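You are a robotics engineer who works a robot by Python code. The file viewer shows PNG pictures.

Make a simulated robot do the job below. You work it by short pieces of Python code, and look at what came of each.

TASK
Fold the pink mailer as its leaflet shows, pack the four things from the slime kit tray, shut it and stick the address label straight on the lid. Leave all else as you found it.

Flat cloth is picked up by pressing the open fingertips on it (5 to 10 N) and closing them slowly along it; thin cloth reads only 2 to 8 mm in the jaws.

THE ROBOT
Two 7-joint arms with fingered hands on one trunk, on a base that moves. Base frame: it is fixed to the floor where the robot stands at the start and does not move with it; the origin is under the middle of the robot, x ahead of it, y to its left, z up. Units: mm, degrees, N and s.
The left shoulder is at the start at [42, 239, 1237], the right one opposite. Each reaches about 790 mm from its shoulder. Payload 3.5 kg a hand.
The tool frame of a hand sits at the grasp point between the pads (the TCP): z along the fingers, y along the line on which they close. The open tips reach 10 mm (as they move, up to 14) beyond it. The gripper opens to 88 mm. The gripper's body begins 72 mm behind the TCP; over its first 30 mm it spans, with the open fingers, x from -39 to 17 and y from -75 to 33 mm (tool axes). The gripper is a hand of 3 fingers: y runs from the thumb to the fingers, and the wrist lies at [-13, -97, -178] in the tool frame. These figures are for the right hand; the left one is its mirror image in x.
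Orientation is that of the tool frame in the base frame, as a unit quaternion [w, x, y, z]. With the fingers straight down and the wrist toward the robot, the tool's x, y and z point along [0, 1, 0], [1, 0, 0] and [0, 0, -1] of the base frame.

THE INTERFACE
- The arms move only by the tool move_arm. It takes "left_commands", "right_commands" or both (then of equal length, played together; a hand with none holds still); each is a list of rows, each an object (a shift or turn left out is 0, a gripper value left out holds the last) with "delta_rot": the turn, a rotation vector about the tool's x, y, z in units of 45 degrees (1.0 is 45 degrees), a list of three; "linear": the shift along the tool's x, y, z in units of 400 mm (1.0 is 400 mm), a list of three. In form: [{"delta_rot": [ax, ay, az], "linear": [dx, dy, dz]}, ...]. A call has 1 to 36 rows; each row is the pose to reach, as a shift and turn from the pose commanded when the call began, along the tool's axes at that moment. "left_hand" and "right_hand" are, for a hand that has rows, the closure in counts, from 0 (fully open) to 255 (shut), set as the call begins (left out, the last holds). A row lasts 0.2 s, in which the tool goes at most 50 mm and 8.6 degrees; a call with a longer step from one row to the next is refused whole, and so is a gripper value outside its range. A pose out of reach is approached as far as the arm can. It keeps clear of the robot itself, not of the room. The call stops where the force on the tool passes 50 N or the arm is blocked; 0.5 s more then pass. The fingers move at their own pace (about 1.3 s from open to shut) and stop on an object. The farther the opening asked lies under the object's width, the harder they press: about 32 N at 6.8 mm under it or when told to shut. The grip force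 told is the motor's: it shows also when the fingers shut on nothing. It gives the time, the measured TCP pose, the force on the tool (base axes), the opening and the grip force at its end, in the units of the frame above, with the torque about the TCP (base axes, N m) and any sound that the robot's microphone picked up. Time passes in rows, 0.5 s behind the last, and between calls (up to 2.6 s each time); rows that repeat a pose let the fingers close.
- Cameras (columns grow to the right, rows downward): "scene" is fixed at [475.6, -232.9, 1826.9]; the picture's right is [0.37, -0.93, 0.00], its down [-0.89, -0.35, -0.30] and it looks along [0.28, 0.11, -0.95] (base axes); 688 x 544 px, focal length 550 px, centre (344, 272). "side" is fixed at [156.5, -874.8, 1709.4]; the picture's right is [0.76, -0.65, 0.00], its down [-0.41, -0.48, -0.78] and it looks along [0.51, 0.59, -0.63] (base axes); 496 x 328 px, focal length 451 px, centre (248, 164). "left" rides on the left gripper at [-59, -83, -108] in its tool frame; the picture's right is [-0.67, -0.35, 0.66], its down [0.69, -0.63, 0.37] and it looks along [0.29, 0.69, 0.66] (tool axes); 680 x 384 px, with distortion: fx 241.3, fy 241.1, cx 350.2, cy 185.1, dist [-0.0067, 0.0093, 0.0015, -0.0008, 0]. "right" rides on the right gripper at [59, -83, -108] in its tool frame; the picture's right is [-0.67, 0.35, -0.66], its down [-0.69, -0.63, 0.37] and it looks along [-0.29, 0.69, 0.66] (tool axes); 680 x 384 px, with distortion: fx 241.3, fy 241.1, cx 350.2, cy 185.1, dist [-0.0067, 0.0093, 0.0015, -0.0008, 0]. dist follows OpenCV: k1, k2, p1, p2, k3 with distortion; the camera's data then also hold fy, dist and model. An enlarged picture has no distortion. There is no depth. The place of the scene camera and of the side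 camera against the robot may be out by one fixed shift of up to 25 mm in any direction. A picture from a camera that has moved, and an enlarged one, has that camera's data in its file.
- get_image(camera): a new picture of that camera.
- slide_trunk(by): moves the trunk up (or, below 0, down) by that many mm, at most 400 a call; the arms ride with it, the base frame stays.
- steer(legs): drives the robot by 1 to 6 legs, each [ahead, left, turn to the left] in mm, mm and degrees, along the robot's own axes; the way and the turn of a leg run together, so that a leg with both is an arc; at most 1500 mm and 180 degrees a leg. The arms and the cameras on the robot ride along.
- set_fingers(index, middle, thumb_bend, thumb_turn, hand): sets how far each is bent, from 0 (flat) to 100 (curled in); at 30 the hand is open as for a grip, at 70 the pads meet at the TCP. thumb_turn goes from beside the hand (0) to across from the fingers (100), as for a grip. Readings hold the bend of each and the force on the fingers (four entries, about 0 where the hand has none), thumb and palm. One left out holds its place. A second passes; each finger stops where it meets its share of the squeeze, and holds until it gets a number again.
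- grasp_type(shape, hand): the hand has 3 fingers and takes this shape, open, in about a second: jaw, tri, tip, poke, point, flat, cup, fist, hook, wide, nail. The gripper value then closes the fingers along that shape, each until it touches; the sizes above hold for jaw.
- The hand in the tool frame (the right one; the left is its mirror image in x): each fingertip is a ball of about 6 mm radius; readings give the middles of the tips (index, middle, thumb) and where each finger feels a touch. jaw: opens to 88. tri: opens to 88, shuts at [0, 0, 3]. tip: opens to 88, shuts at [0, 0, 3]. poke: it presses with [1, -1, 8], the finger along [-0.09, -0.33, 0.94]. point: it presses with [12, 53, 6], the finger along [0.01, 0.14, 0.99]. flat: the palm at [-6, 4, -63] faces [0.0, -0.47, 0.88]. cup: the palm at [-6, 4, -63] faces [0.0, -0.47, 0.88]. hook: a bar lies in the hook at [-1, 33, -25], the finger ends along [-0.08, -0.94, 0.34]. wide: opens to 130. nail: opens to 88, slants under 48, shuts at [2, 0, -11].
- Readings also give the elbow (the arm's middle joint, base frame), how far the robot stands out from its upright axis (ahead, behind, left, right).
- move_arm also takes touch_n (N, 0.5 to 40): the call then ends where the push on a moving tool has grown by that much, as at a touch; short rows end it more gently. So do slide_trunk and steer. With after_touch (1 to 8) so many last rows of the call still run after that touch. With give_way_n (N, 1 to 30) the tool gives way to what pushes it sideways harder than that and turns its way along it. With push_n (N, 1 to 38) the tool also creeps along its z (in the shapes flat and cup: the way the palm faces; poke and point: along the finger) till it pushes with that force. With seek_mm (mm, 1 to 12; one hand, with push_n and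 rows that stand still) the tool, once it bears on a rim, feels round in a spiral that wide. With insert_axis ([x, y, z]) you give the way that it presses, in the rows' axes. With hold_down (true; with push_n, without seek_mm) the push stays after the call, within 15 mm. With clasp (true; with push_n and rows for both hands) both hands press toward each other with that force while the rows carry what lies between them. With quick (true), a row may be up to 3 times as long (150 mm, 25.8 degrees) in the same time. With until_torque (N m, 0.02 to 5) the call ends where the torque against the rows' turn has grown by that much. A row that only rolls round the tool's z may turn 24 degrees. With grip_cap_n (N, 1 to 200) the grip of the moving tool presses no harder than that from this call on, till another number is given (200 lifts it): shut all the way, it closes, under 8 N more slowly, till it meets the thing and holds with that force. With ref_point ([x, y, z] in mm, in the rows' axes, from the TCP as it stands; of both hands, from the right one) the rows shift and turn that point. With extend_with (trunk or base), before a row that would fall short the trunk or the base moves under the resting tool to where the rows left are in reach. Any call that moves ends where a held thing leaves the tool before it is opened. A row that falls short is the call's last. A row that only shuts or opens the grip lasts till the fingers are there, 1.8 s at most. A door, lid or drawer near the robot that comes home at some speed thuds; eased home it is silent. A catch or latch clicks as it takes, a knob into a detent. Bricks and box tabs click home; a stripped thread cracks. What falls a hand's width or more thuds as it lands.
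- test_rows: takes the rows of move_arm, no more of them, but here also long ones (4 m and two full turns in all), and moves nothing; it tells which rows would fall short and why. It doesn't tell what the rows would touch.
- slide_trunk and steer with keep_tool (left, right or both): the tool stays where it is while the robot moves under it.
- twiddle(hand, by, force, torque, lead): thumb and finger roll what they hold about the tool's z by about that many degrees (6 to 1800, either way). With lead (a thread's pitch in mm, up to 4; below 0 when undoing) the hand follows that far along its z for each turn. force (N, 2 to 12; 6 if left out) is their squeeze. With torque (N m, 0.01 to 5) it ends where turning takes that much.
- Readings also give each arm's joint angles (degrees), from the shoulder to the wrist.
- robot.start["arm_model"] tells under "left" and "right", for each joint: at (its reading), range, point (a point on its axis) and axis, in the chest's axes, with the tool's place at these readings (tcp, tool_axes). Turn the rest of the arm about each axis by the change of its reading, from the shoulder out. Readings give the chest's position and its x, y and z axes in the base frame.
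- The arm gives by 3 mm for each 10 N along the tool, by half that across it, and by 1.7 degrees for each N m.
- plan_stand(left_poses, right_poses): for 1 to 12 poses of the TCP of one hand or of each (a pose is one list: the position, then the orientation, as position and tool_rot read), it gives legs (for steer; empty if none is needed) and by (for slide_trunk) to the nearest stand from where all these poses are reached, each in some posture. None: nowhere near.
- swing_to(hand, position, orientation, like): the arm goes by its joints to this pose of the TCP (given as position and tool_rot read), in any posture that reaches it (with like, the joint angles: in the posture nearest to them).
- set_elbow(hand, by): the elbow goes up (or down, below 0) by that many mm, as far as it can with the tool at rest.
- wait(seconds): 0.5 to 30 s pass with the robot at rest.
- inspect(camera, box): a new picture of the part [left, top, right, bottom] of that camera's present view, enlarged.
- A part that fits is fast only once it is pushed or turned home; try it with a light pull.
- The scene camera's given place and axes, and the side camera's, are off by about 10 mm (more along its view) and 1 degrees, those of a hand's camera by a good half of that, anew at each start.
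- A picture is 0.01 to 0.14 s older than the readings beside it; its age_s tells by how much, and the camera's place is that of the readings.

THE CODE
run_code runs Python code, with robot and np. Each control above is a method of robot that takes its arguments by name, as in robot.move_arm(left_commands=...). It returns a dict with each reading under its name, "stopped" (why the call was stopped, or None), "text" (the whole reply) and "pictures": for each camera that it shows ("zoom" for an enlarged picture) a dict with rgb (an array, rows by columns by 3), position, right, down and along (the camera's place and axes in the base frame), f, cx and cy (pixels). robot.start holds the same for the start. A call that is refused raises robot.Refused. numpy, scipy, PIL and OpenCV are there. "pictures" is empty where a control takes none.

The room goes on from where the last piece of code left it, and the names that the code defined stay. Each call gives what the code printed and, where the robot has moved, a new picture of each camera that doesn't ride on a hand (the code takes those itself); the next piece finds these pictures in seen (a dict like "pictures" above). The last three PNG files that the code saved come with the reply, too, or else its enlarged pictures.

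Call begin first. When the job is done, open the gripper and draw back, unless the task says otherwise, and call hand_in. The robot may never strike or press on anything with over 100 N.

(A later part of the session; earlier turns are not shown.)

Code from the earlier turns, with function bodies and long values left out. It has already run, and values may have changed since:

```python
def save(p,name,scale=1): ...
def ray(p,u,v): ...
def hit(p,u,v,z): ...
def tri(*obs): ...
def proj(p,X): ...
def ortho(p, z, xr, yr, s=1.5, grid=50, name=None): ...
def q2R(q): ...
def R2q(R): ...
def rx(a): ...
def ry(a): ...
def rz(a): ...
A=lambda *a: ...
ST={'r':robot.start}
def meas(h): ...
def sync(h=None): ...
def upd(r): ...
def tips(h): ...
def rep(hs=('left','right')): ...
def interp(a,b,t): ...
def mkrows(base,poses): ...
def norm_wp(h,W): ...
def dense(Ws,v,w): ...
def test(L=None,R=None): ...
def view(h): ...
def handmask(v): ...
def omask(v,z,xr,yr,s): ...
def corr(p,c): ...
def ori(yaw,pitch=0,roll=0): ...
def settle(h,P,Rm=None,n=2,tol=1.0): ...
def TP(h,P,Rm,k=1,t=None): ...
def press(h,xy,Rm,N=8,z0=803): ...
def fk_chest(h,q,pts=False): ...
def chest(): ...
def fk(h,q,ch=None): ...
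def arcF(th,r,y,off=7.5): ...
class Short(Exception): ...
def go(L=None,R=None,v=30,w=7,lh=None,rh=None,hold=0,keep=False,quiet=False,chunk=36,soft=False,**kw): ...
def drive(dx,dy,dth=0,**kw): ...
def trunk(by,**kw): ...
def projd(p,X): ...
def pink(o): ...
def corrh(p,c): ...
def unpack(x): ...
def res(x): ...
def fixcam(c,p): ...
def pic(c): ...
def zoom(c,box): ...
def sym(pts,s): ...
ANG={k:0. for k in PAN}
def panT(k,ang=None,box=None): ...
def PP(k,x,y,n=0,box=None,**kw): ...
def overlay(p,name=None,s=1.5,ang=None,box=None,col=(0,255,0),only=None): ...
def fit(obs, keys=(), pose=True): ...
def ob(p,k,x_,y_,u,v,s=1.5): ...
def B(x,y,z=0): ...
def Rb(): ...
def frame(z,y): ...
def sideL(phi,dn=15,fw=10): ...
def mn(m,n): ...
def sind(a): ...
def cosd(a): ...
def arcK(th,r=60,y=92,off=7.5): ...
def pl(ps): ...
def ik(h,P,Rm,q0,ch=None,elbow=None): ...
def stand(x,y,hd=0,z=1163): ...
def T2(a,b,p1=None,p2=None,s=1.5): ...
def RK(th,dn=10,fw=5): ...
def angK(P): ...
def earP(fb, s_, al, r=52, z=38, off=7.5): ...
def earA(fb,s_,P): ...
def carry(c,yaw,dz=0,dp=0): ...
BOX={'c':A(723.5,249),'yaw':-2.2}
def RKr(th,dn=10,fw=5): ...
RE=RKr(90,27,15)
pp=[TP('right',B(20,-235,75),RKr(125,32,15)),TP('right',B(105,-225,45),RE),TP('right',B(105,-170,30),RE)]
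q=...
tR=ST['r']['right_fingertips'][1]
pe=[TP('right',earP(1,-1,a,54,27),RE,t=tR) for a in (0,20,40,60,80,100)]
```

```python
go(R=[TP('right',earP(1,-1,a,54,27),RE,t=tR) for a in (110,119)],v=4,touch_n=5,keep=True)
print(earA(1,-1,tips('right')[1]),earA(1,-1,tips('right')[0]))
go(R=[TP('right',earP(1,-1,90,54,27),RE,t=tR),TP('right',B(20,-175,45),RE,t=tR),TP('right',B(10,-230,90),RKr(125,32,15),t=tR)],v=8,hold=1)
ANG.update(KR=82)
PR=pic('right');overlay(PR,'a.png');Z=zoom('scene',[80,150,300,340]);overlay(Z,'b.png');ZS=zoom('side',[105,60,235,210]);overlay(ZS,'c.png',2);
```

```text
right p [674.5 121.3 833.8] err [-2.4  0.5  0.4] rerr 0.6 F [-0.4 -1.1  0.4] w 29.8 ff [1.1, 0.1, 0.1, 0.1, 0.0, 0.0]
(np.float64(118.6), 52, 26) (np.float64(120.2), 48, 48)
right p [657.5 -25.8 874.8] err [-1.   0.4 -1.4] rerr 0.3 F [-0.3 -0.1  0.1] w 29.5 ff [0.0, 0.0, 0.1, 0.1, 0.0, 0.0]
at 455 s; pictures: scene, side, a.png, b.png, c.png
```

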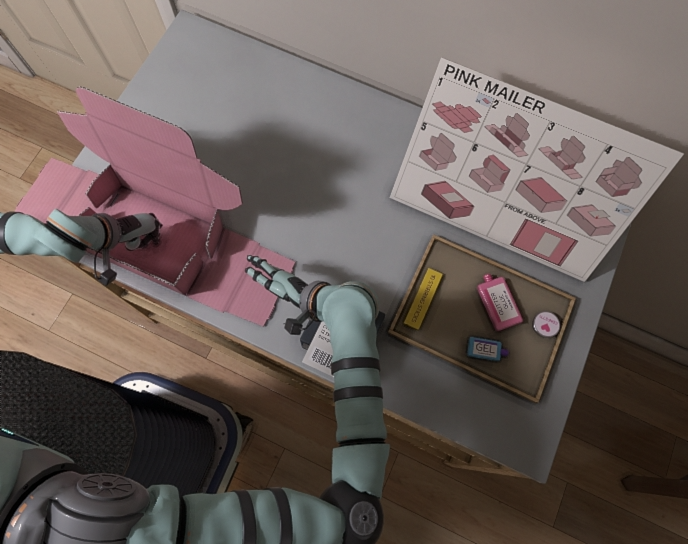

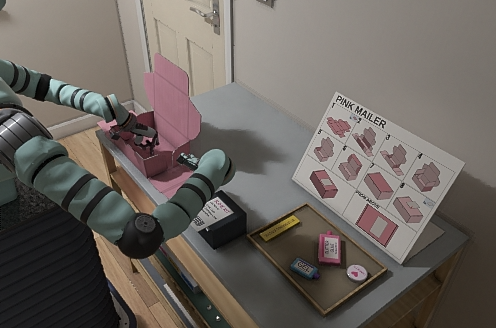

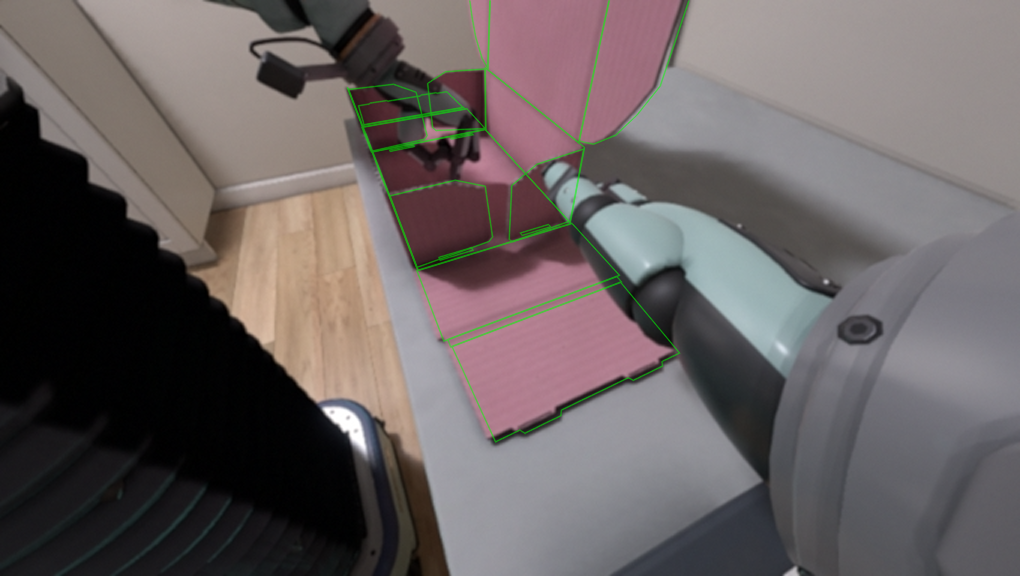

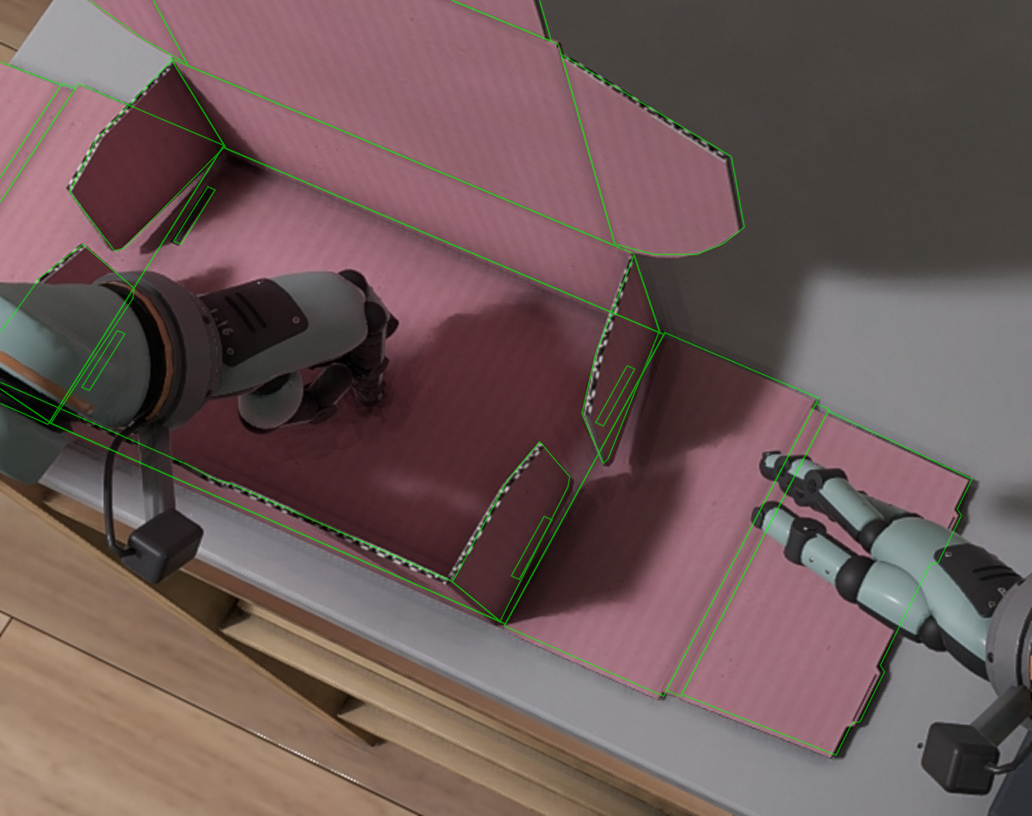

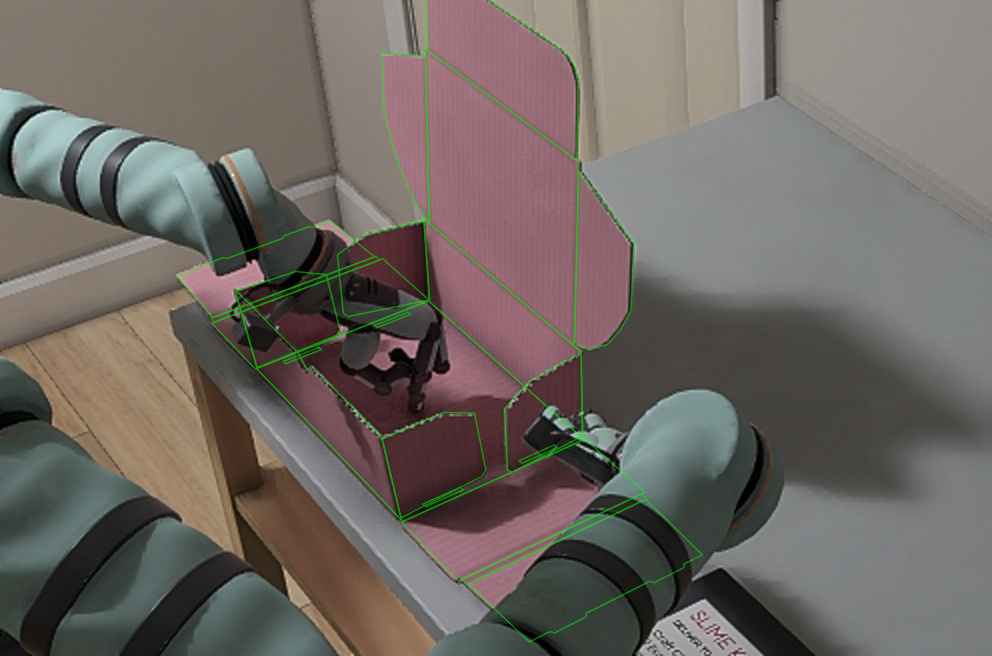

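```python
p=meas('left')[0];sync('left')
go(L=[p+A(0,0,30),p+A(-10,10,135)],R=[TP('right',B(-40,-230,150),ori(60,0))],v=15,quiet=True)
go(L=(A(680,480,960),ori(-50)),R=(A(660,60,940),ori(40)),quiet=True)
drive(15,70);trunk(-25)
upd(robot.grasp_type(shape='poke',hand='right'))
upd(robot.grasp_type(shape='jaw',hand='left'))
upd(robot.set_fingers(hand='left',index=13,middle=17,thumb_bend=68,thumb_turn=97));upd(robot.wait(seconds=1));print(ST['r']['left_fingertips'],ST['r']['left_bend'])
RP=ori(35)
P=B(-3,-40,0)
go(R=[(A(P[0]-10,P[1],920),RP),(A(P[0],P[1],815),RP)],v=20,quiet=True)
press('right',P[:2],RP,27)
print(ST['r']['right_elbow'])
def sideP(s_,phi,R=140,bx=0,off=7.5): return B(bx,s_*(118+R*cosd(phi)+off*sind(phi)),1+R*sind(phi)-off*cosd(phi))
def rollP(s_,psi,r=58,bx=0,off=7.5):
    hy=118-7*sind(psi/2);hz=81+7*cosd(psi/2)
    return B(bx,s_*(hy-r*sind(psi)+off*cosd(psi)),hz+r*cosd(psi)+off*sind(psi))
def RS(s_,pitch,dy=0): return ori(BOX['yaw']-s_*(90-dy),pitch)
tL=np.mean(ST['r']['left_fingertips'][:2],0)
pp=[TP('left',B(-10,320,90),RS(1,20,25),t=tL),TP('left',B(-5,315,-22),RS(1,30,20),t=tL),TP('left',B(0,262,-22),RS(1,30,15),t=tL)]
pu=[TP('left',sideP(1,a),RS(1,30,15-a/6),t=tL) for a in (0,15,30,45,60,75,90)]
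pr=[TP('left',rollP(1,a),RS(1,30),t=tL) for a in (30,45,60,75,90)]
test(L=pp+pu+pr)
Z=zoom('scene',[0,70,340,370]);overlay(Z,'c.png');
```

```text
[277.2, 289.0, 0.0] None [484.0, 248.0, 599.0, 548.0]
[291.6, 285.1, 1139.2] None
[[-7.1, 66.1, -6.1], [9.9, 69.2, -2.5], [-3.3, -8.6, 2.8]] [15.0, 17.0, 68.0, 99.0]
right p [717.1 210.7 790.2] err [-2.3  0.3 -1.7] rerr 0.7 F [ 3.5  4.2 27.8] w 0.0 ff [27.6, 0.1, 0.0, 0.0, 0.0, 0.1]
[532.8, -124.2, 979.9]
every row is in reach
left fingertips at the last pose, as now bent (base frame): [[718.0, 306.0, 874.0], [735.0, 301.0, 869.0], [724.0, 367.0, 827.0]]
at 474 s; pictures: scene, side, c.png
```

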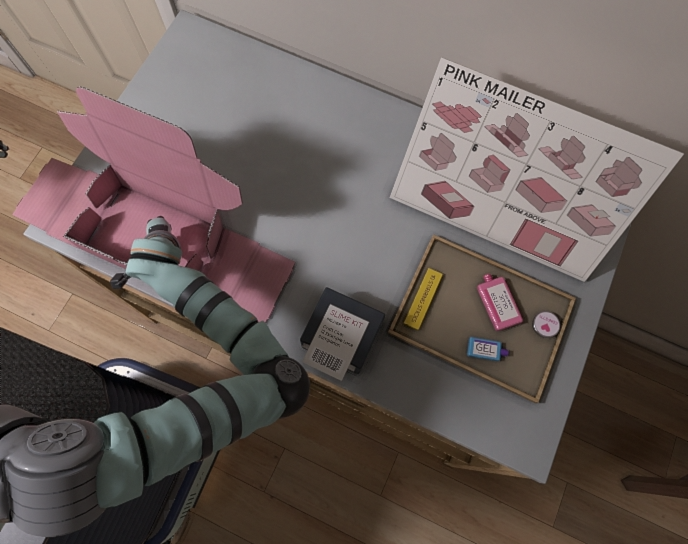

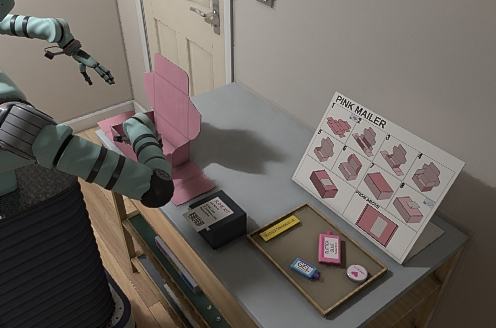

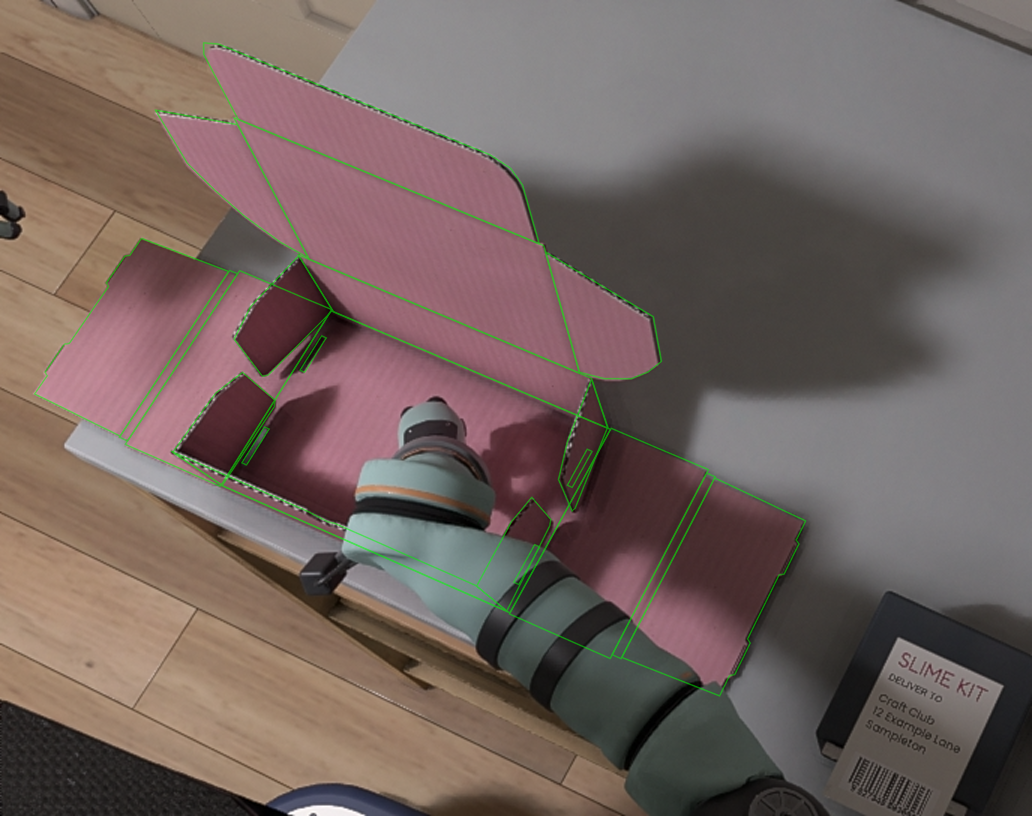

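```python
upd(robot.set_fingers(hand='left',thumb_bend=61));print(ST['r']['left_fingertips'])
go(L=pp[:2],v=25,hold=1)
go(L=pp[2:],v=6,touch_n=5)
go(L=pu[:4],v=6,touch_n=6,keep=True)
print(ST['r'].get('left_touch'),[Rb().T@(t-B(0,0)) for t in tips('left')])
if not ST['r']['stopped']:
    go(L=pu[4:],v=6,touch_n=5,keep=True)
print(ST['r'].get('left_touch'),[Rb().T@(t-B(0,0)) for t in tips('left')])
ANG.update(OL=80,SL=12,IL=12,KL=85)
overlay(pic('left'),'a.png');overlay(pic('right'),'b.png');overlay(zoom('scene',[0,100,230,300]),'c.png');
```

```text
[[-6.5, 67.7, -7.6], [9.9, 69.2, -2.5], [-4.4, -17.2, 2.7]]
left p [713.6 615.7 718.6] err [ 2.  -1.8  0.2] rerr 0.4 F [ 0.2  0.4 -0.4] w 70.9 ff [0.0, 0.0, 0.0, 0.0, 0.0, 0.0]
left p [717.3 568.8 718.9] err [-2.   3.   0.5] rerr 0.5 F [-0.3  0.   0.1] w 70.9 ff [0.0, 0.0, 0.0, 0.1, 0.0, 0.1]
left p [721.9 530.2 835.3] err [-3.2  2.7  0.2] rerr 0.6 F [-0.1  0.8 -1.5] w 84.2 ff [0.9, 0.0, 0.0, 0.1, 0.1, 0.0]
[[-9.9, 86.5, -19.0], None, None] [array([-11.4, 222. , 112.5]), array([  3.8, 222.8,  92.4]), array([-18.4, 293.8,  45.4])]
left p [724.7 435.1 882.5] err [-4.1  3.9  1.1] rerr 0.3 F [-0.6  0.7  1.5] w 97.5 ff [0.0, 0.7, 0.0, 0.0, 0.0, 0.1]
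[None, [6.0, 79.1, -0.2], None] [array([-10.7, 125.6, 176.6]), array([ -2.9, 124.7, 145.5]), array([ -8.6, 200.3,  91.9])]
at 492 s; pictures: scene, side, a.png, b.png, c.png
```

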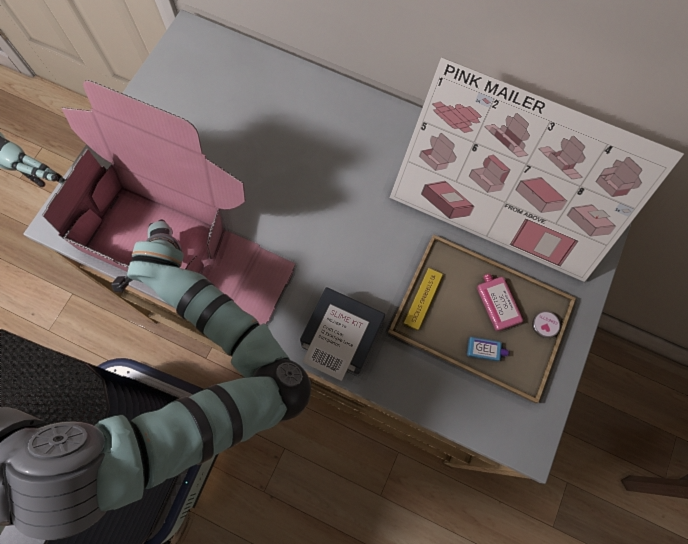

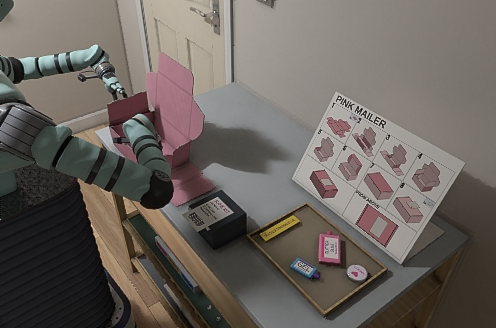

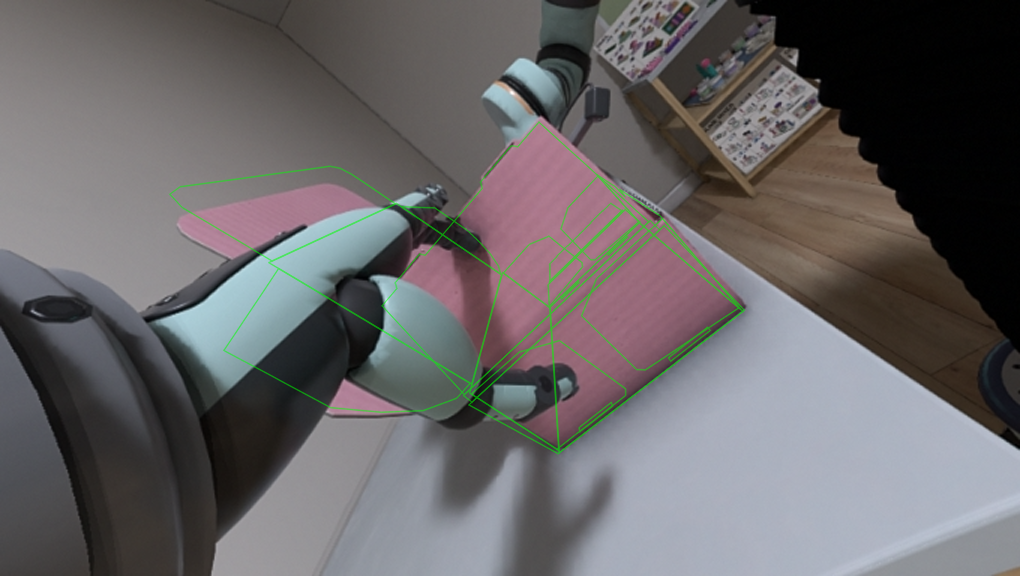

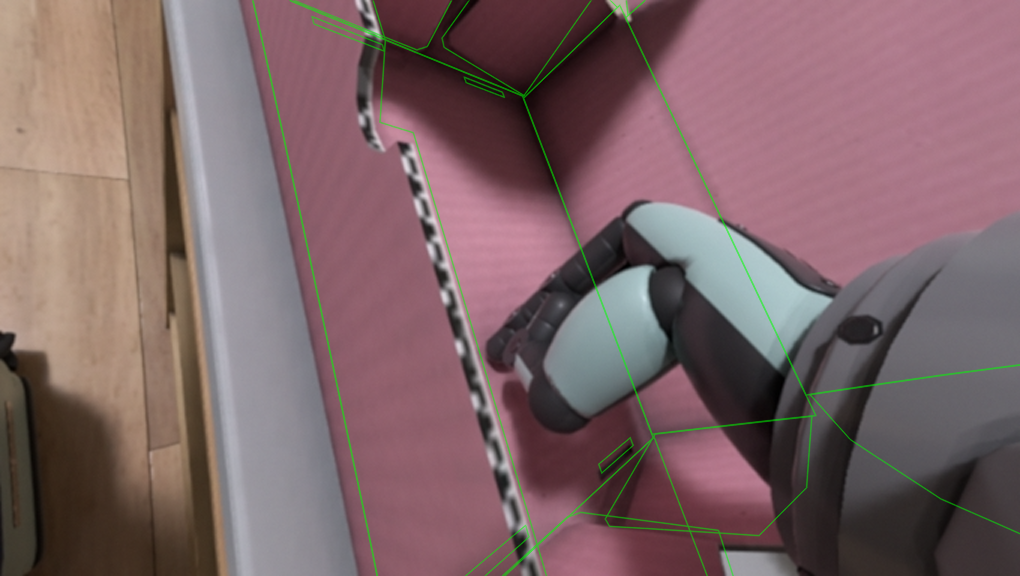

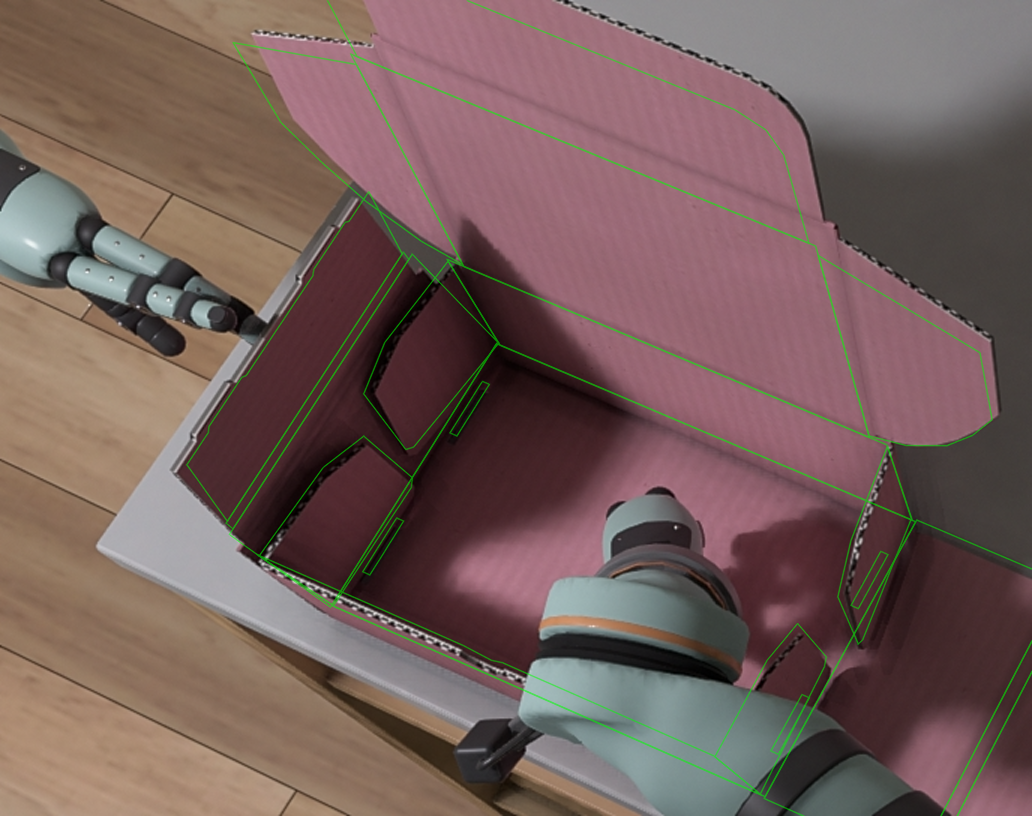

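```python
def bt(h): return np.array([Rb().T@(t-B(0,0)) for t in tips(h)])
print(ST['r']['left_bend'])
upd(robot.set_fingers(hand='left',index=15,middle=17));print(ST['r']['left_bend'],ST['r']['left_fingertips'],bt('left'))
BOX['c']=A(722.5,247)
pr=[TP('left',rollP(1,a,54),RS(1,30),t=tL) for a in (15,30,45,60)]
go(L=pr,v=5,touch_n=6,keep=True)
print(ST['r'].get('left_touch'),bt('left'))
ANG.update(OL=90,SL=30,IL=30,KL=90,K=84)
overlay(pic('left'),'a.png');overlay(zoom('side',[95,70,215,200]),'b.png',2);overlay(zoom('scene',[0,100,230,300]),'c.png');
```

```text
[0.0, 13.0, 65.0, 100.0]
[17.0, 12.0, 61.0, 98.0] [[-7.6, 62.8, -5.3], [2.5, 74.2, -5.4], [-2.8, -17.6, 3.6]] [[-14.2 134.3 139.3]
 [ -4.1 124.4 145.1]
 [ -9.  199.4  91.4]]
left p [723.  378.2 861.3] err [-2.7  3.   0.3] rerr 0.3 F [0.3 3.1 1.7] w 67.3 ff [0.0, 2.3, 0.0, 0.0, 0.1, 0.0]
[None, [12.8, 68.6, 4.3], None] [[-11.3  78.1 120.1]
 [  9.2  74.1 116.8]
 [ -7.3 144.5  70.3]]
at 497 s; pictures: scene, side, a.png, b.png, c.png
```

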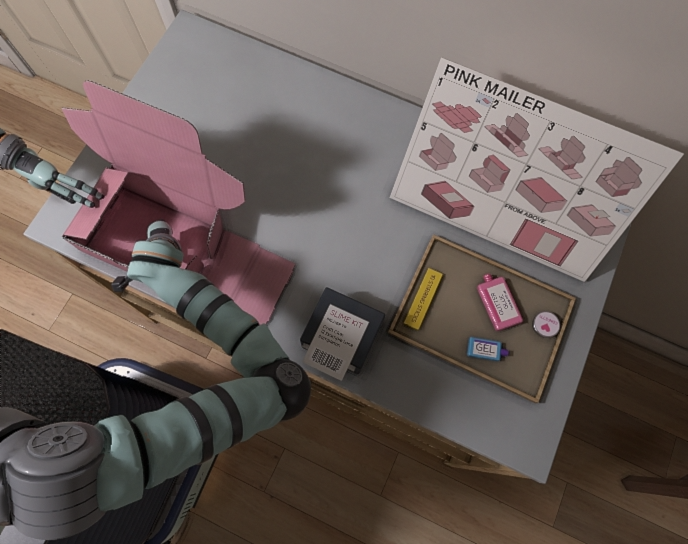

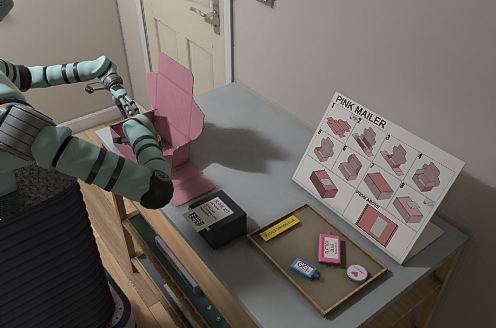

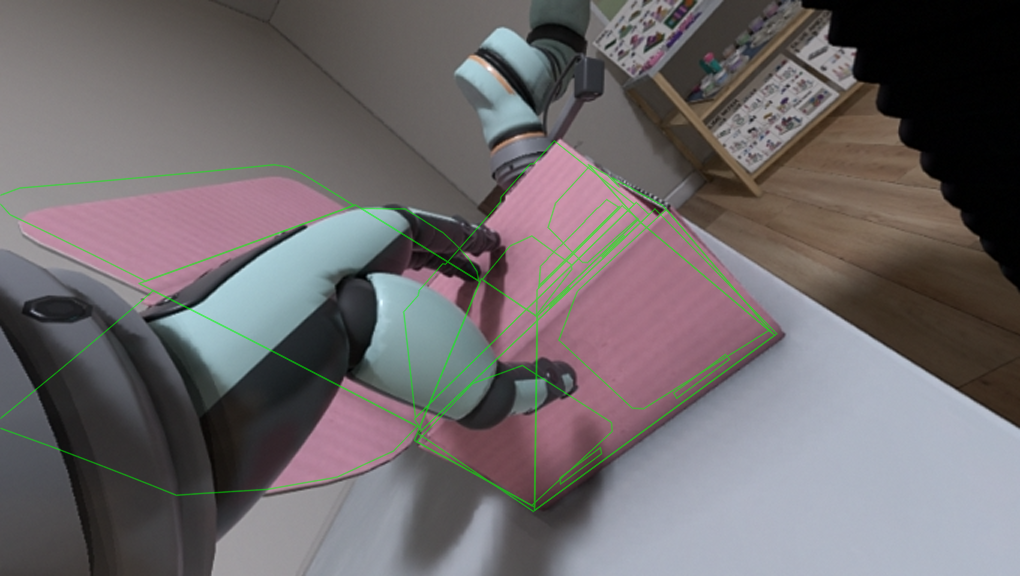

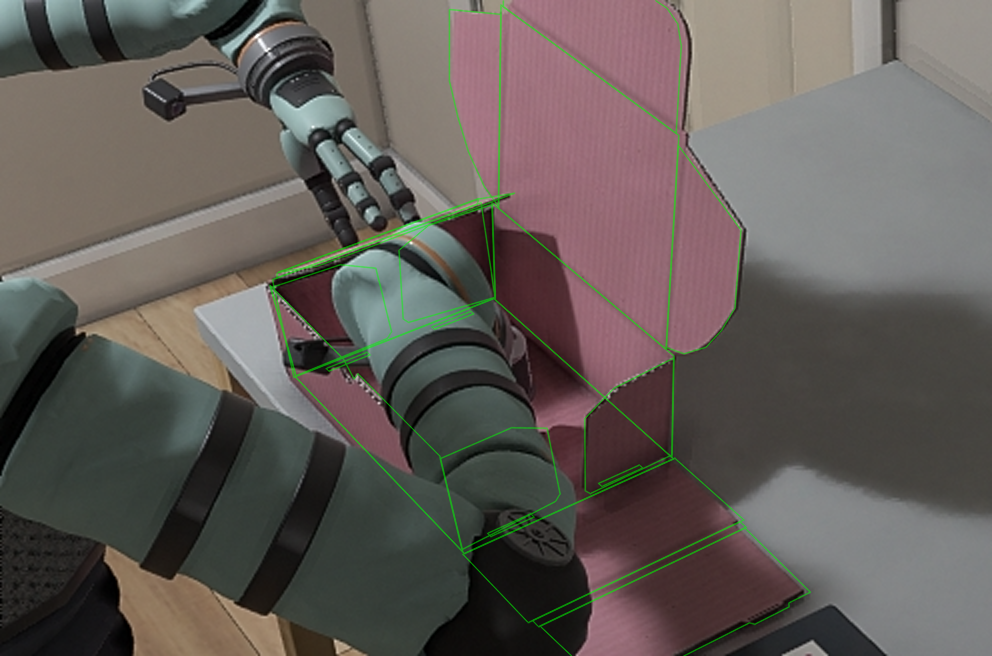

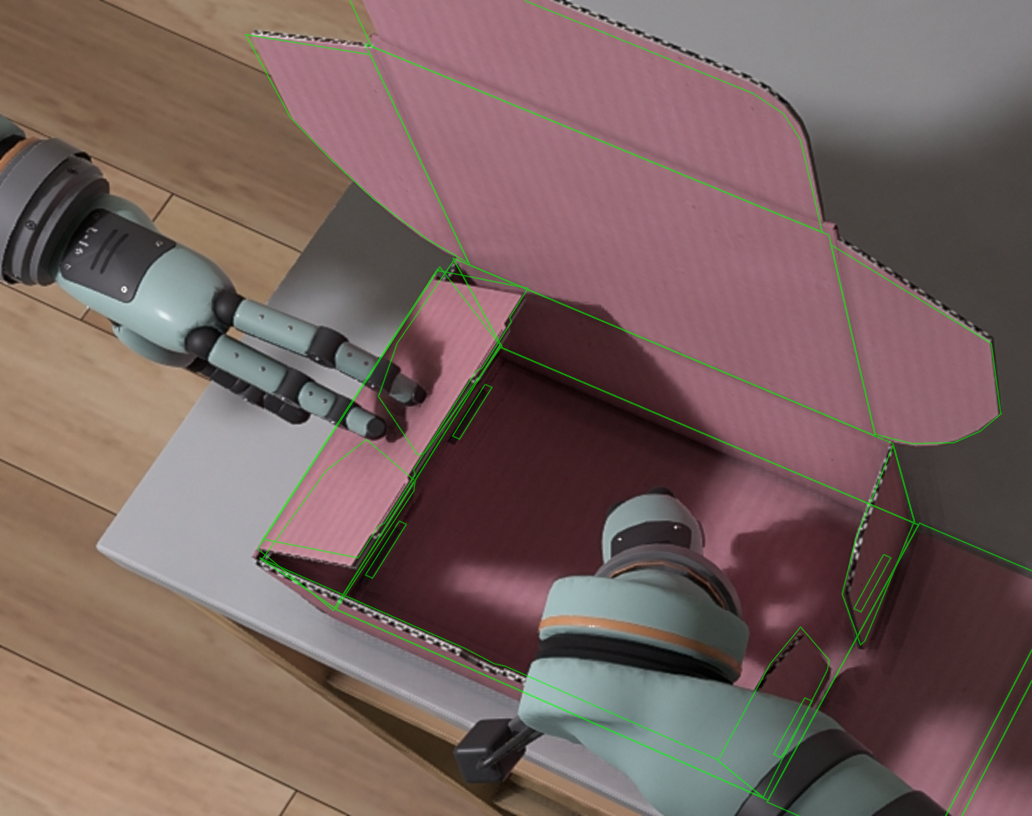

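```python
BOX['c']=A(722,248)
tT=np.array(ST['r']['left_fingertips'][2]);print(tT)
def thumbPose(h,s_,y,z,pitch,bx=-5): return TP(h,B(bx,s_*y,z),RS(s_,pitch),t=tT)
def st(h): r=ST['r'];print('  bend',r[h+'_bend'],'ff',r[h+'_finger forces'],'F',r[h+'_contact_force']);print('  ',bt(h).ravel())
go(L=thumbPose('left',1,127,57,30),v=4,touch_n=7,keep=True,quiet=True);st('left')
go(L=thumbPose('left',1,126.5,56,24),v=4,w=2,touch_n=7,keep=True,quiet=True);st('left')
upd(robot.set_fingers(hand='left',index=23,middle=25));st('left')
go(L=thumbPose('left',1,126.5,54,14),v=4,w=2,touch_n=7,keep=True,quiet=True);st('left')
upd(robot.set_fingers(hand='left',index=30,middle=31));st('left')
ANG.update(OL=90,SL=55,IL=55,KL=90,K=84)
overlay(pic('left'),'a.png');overlay(pic('right'),'b.png');overlay(zoom('scene',[20,130,190,280]),'c.png');
```

```text
[ -2.8 -17.6   3.6]
  bend [15.0, 18.0, 61.0, 98.0] ff [0.0, 2.0, 0.0, 0.0, 0.0, 0.1] F [0.2, 1.8, 1.1]
   [-14.1  63.9 108.2   8.2  60.3 104.4  -9.4 131.1  57.7]
  bend [15.0, 18.0, 61.0, 98.0] ff [0.0, 1.6, 0.0, 0.0, 0.0, 0.1] F [-0.3, 2.4, 1.6]
   [-13.8  57.7 100.9   8.5  54.5  96.6  -9.2 129.8  57.7]
  bend [24.0, 25.0, 61.0, 98.0] ff [0.0, 2.1, 0.0, 0.0, 0.0, 0.0] F [0.8, -0.7, 1.7]
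   [-11.2  62.5  91.1   2.9  61.3  90.3  -8.8 129.4  57.9]
  bend [24.0, 26.0, 60.0, 98.0] ff [0.0, 2.2, 0.0, 0.0, 0.0, 0.1] F [0.4, -0.2, 1.9]
   [-11.1  57.4  76.7   2.4  56.1  72.2  -7.9 127.4  54. ]
  bend [29.0, 33.0, 49.0, 99.0] ff [0.0, 2.6, 0.1, 0.1, 0.1, 0.0] F [-0.4, -1.0, 1.6]
   [-10.6  61.2  73.7   3.5  65.4  71.4  -8.2 128.3  55.9]
at 503 s; pictures: scene, side, a.png, b.png, c.png
```

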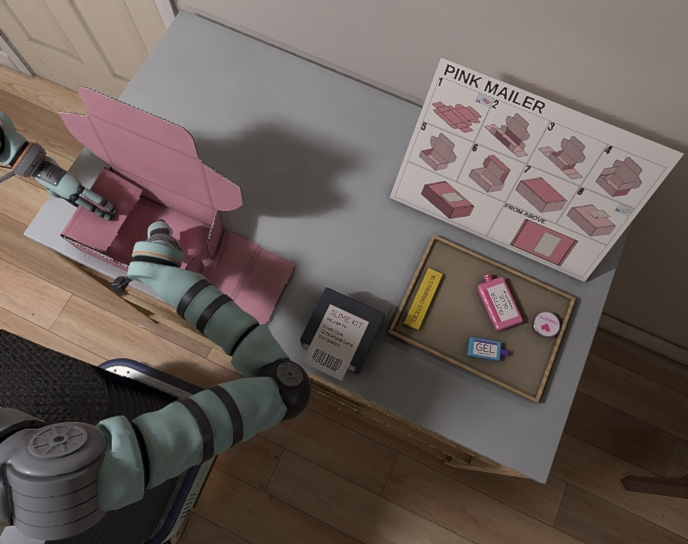

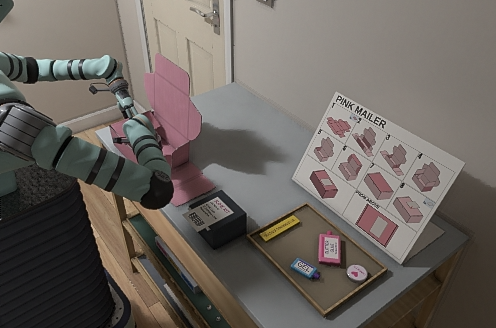

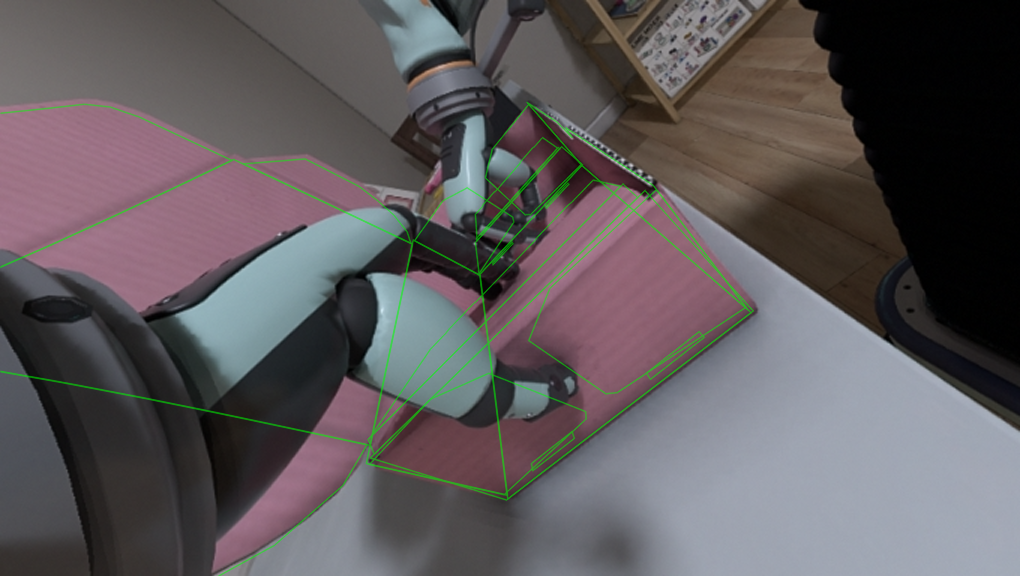

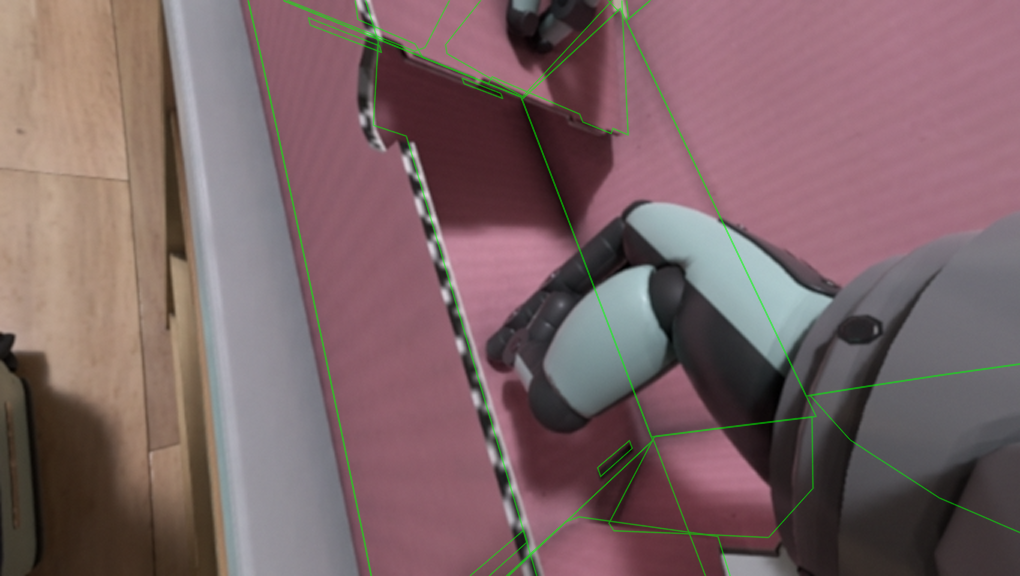

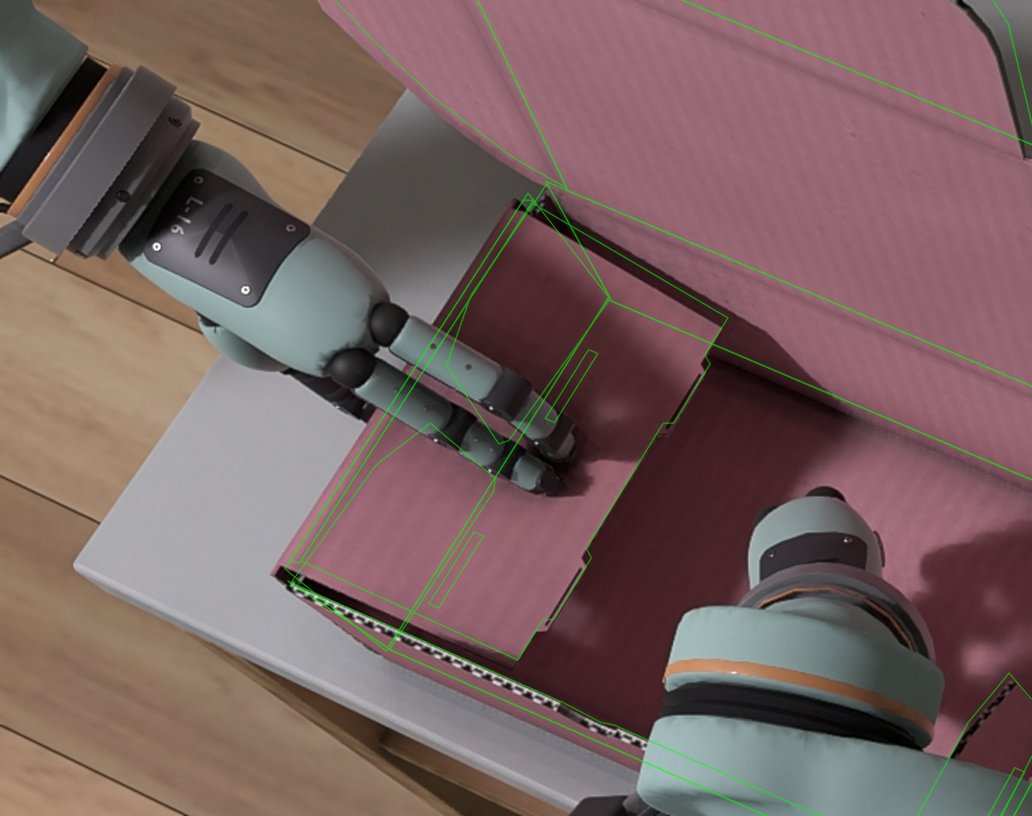

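```python
go(L=thumbPose('left',1,126,50,4),v=4,w=2,touch_n=8,keep=True,quiet=True);st('left')
upd(robot.set_fingers(hand='left',index=40,middle=40));st('left')
go(L=thumbPose('left',1,126,43,-5),v=4,w=2,touch_n=8,keep=True,quiet=True);st('left')
r=upd(robot.set_fingers(hand='left',index=50,middle=50));st('left');rep('right')
ANG.update(OL=90,SL=78,IL=78,KL=90,K=87)
overlay(pic('left'),'a.png');overlay(pic('right'),'b.png');overlay(zoom('scene',[20,130,190,280]),'c.png');
```

```text
bend [30.0, 36.0, 49.0, 99.0] ff [0.0, 2.6, 0.1, 0.0, 0.1, 0.0] F [-0.3, 0.1, 2.9]
   [-11.7  58.9  58.8   2.2  65.2  57.6  -9.9 126.7  52.2]
  bend [40.0, 44.0, 50.0, 99.0] ff [0.1, 2.7, 0.0, 0.1, 0.3, 0.1] F [-0.1, -2.7, 1.8]
   [-11.9  71.2  55.4   2.   74.9  56.5 -10.2 126.4  51. ]
  bend [40.0, 47.0, 52.0, 99.0] ff [0.0, 2.6, 0.0, 0.0, 0.2, 0.1] F [0.5, -0.9, 2.1]
   [-12.9  70.4  41.1   1.5  76.4  43.7 -11.2 125.6  45.7]
  bend [49.0, 46.0, 57.0, 99.0] ff [1.4, 0.0, 0.0, 0.0, 0.0, 0.0] F [0.3, -1.2, 1.9]
   [-12.2  80.2  41.    2.9  75.4  43.5 -11.4 126.3  44.5]
right p [711.5 205.7 788.8] err [-5.6 -5.  -1.4] rerr 0.5 F [-10.4  -5.1  33.2] w 0.0 ff [33.4, 0.1, 0.0, 0.0, 0.0, 0.1]
at 508 s; pictures: scene, side, a.png, b.png, c.png
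```

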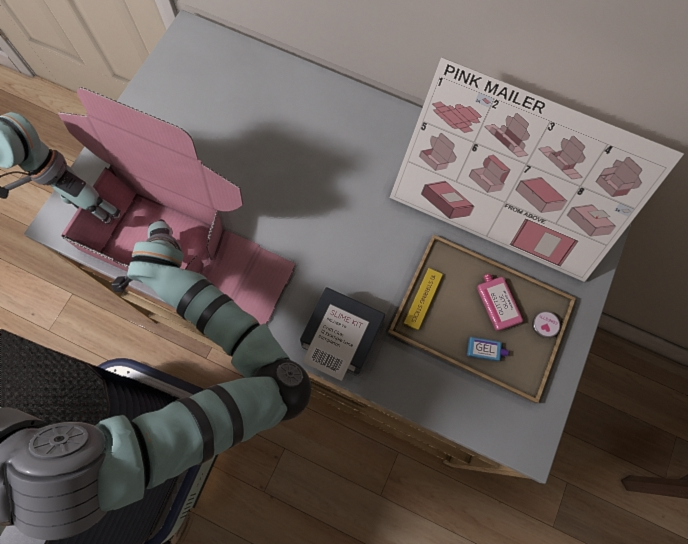

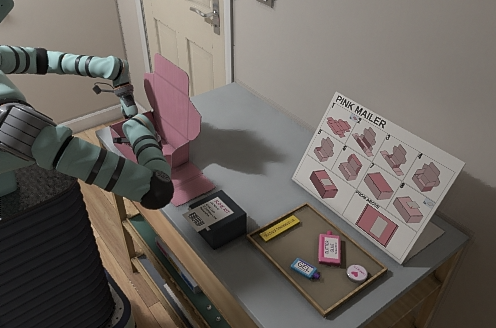

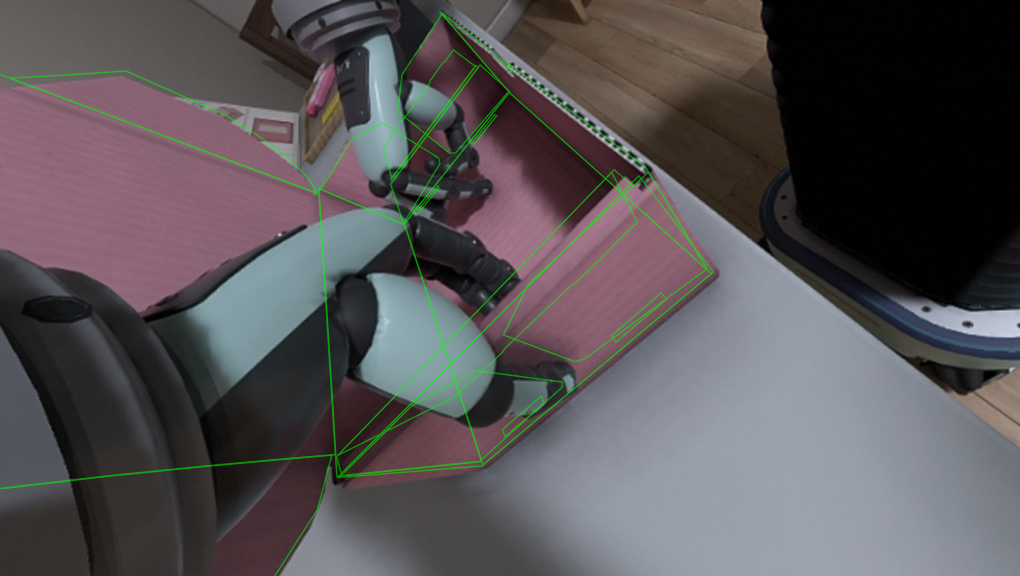

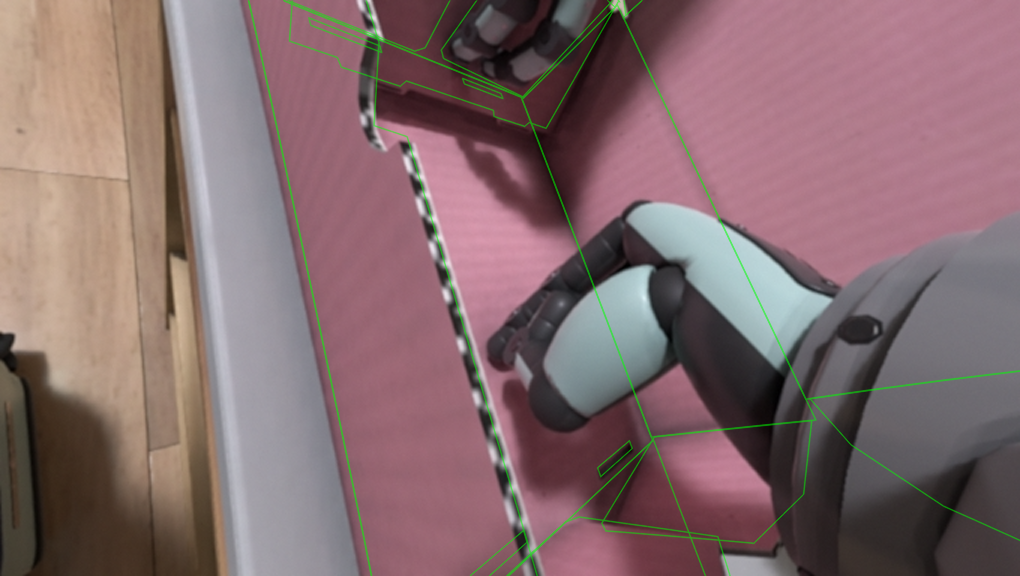

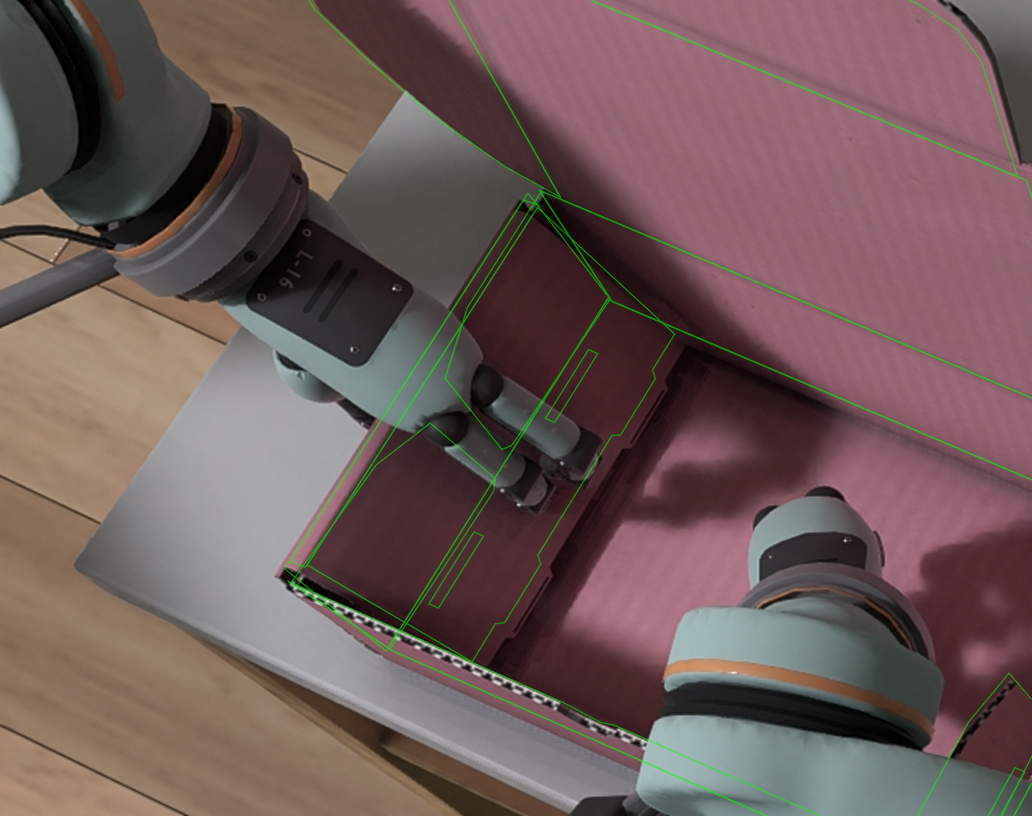

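```python
def extra(r): 
    e=[l for l in r['text'].split('\n') if not any(l.startswith(x) for x in ('left_','right_','time','trunk travel','robot x','stands','chest','left joints allow','right joints allow'))]
    if e: print('TXT:',e)
go(L=thumbPose('left',1,126,39,-6),v=4,w=2,touch_n=8,keep=True,quiet=True);st('left')
for b in (58,65,71):
    r=upd(robot.set_fingers(hand='left',index=b,middle=b));extra(r);st('left')
ANG.update(OL=90,SL=89,IL=89,KL=90,K=87)
save(zoom('right',[170,0,450,140]),'b.png',1.5);save(zoom('scene',[45,155,165,265]),'c.png',1.5)
```

```text
bend [50.0, 51.0, 56.0, 99.0] ff [0.2, 1.7, 0.1, 0.0, 0.1, 0.0] F [-0.3, -2.7, 0.6]
   [-10.4  83.2  36.4   2.7  83.9  35.5  -9.2 127.5  40.2]
  bend [56.0, 60.0, 60.0, 99.0] ff [0.0, 2.0, 0.0, 0.0, 0.0, 0.0] F [-0.3, -2.3, -0.2]
   [-10.3  88.6  36.8   5.   92.7  38.2  -8.8 128.2  40.3]
  bend [66.0, 65.0, 61.0, 99.0] ff [1.5, 2.7, 0.0, 0.0, 0.0, 0.0] F [0.6, -3.8, -1.2]
   [-11.9  99.9  37.6   2.5 100.4  34.7  -9.9 128.3  39.3]
  bend [69.0, 70.0, 60.0, 99.0] ff [5.2, 5.0, 0.0, 0.0, 3.8, 0.0] F [2.3, -7.4, 0.1]
   [-10.9 106.8  37.    3.1 106.2  37.5  -9.4 129.1  41.7]
at 514 s; pictures: scene, side, b.png, c.png
```

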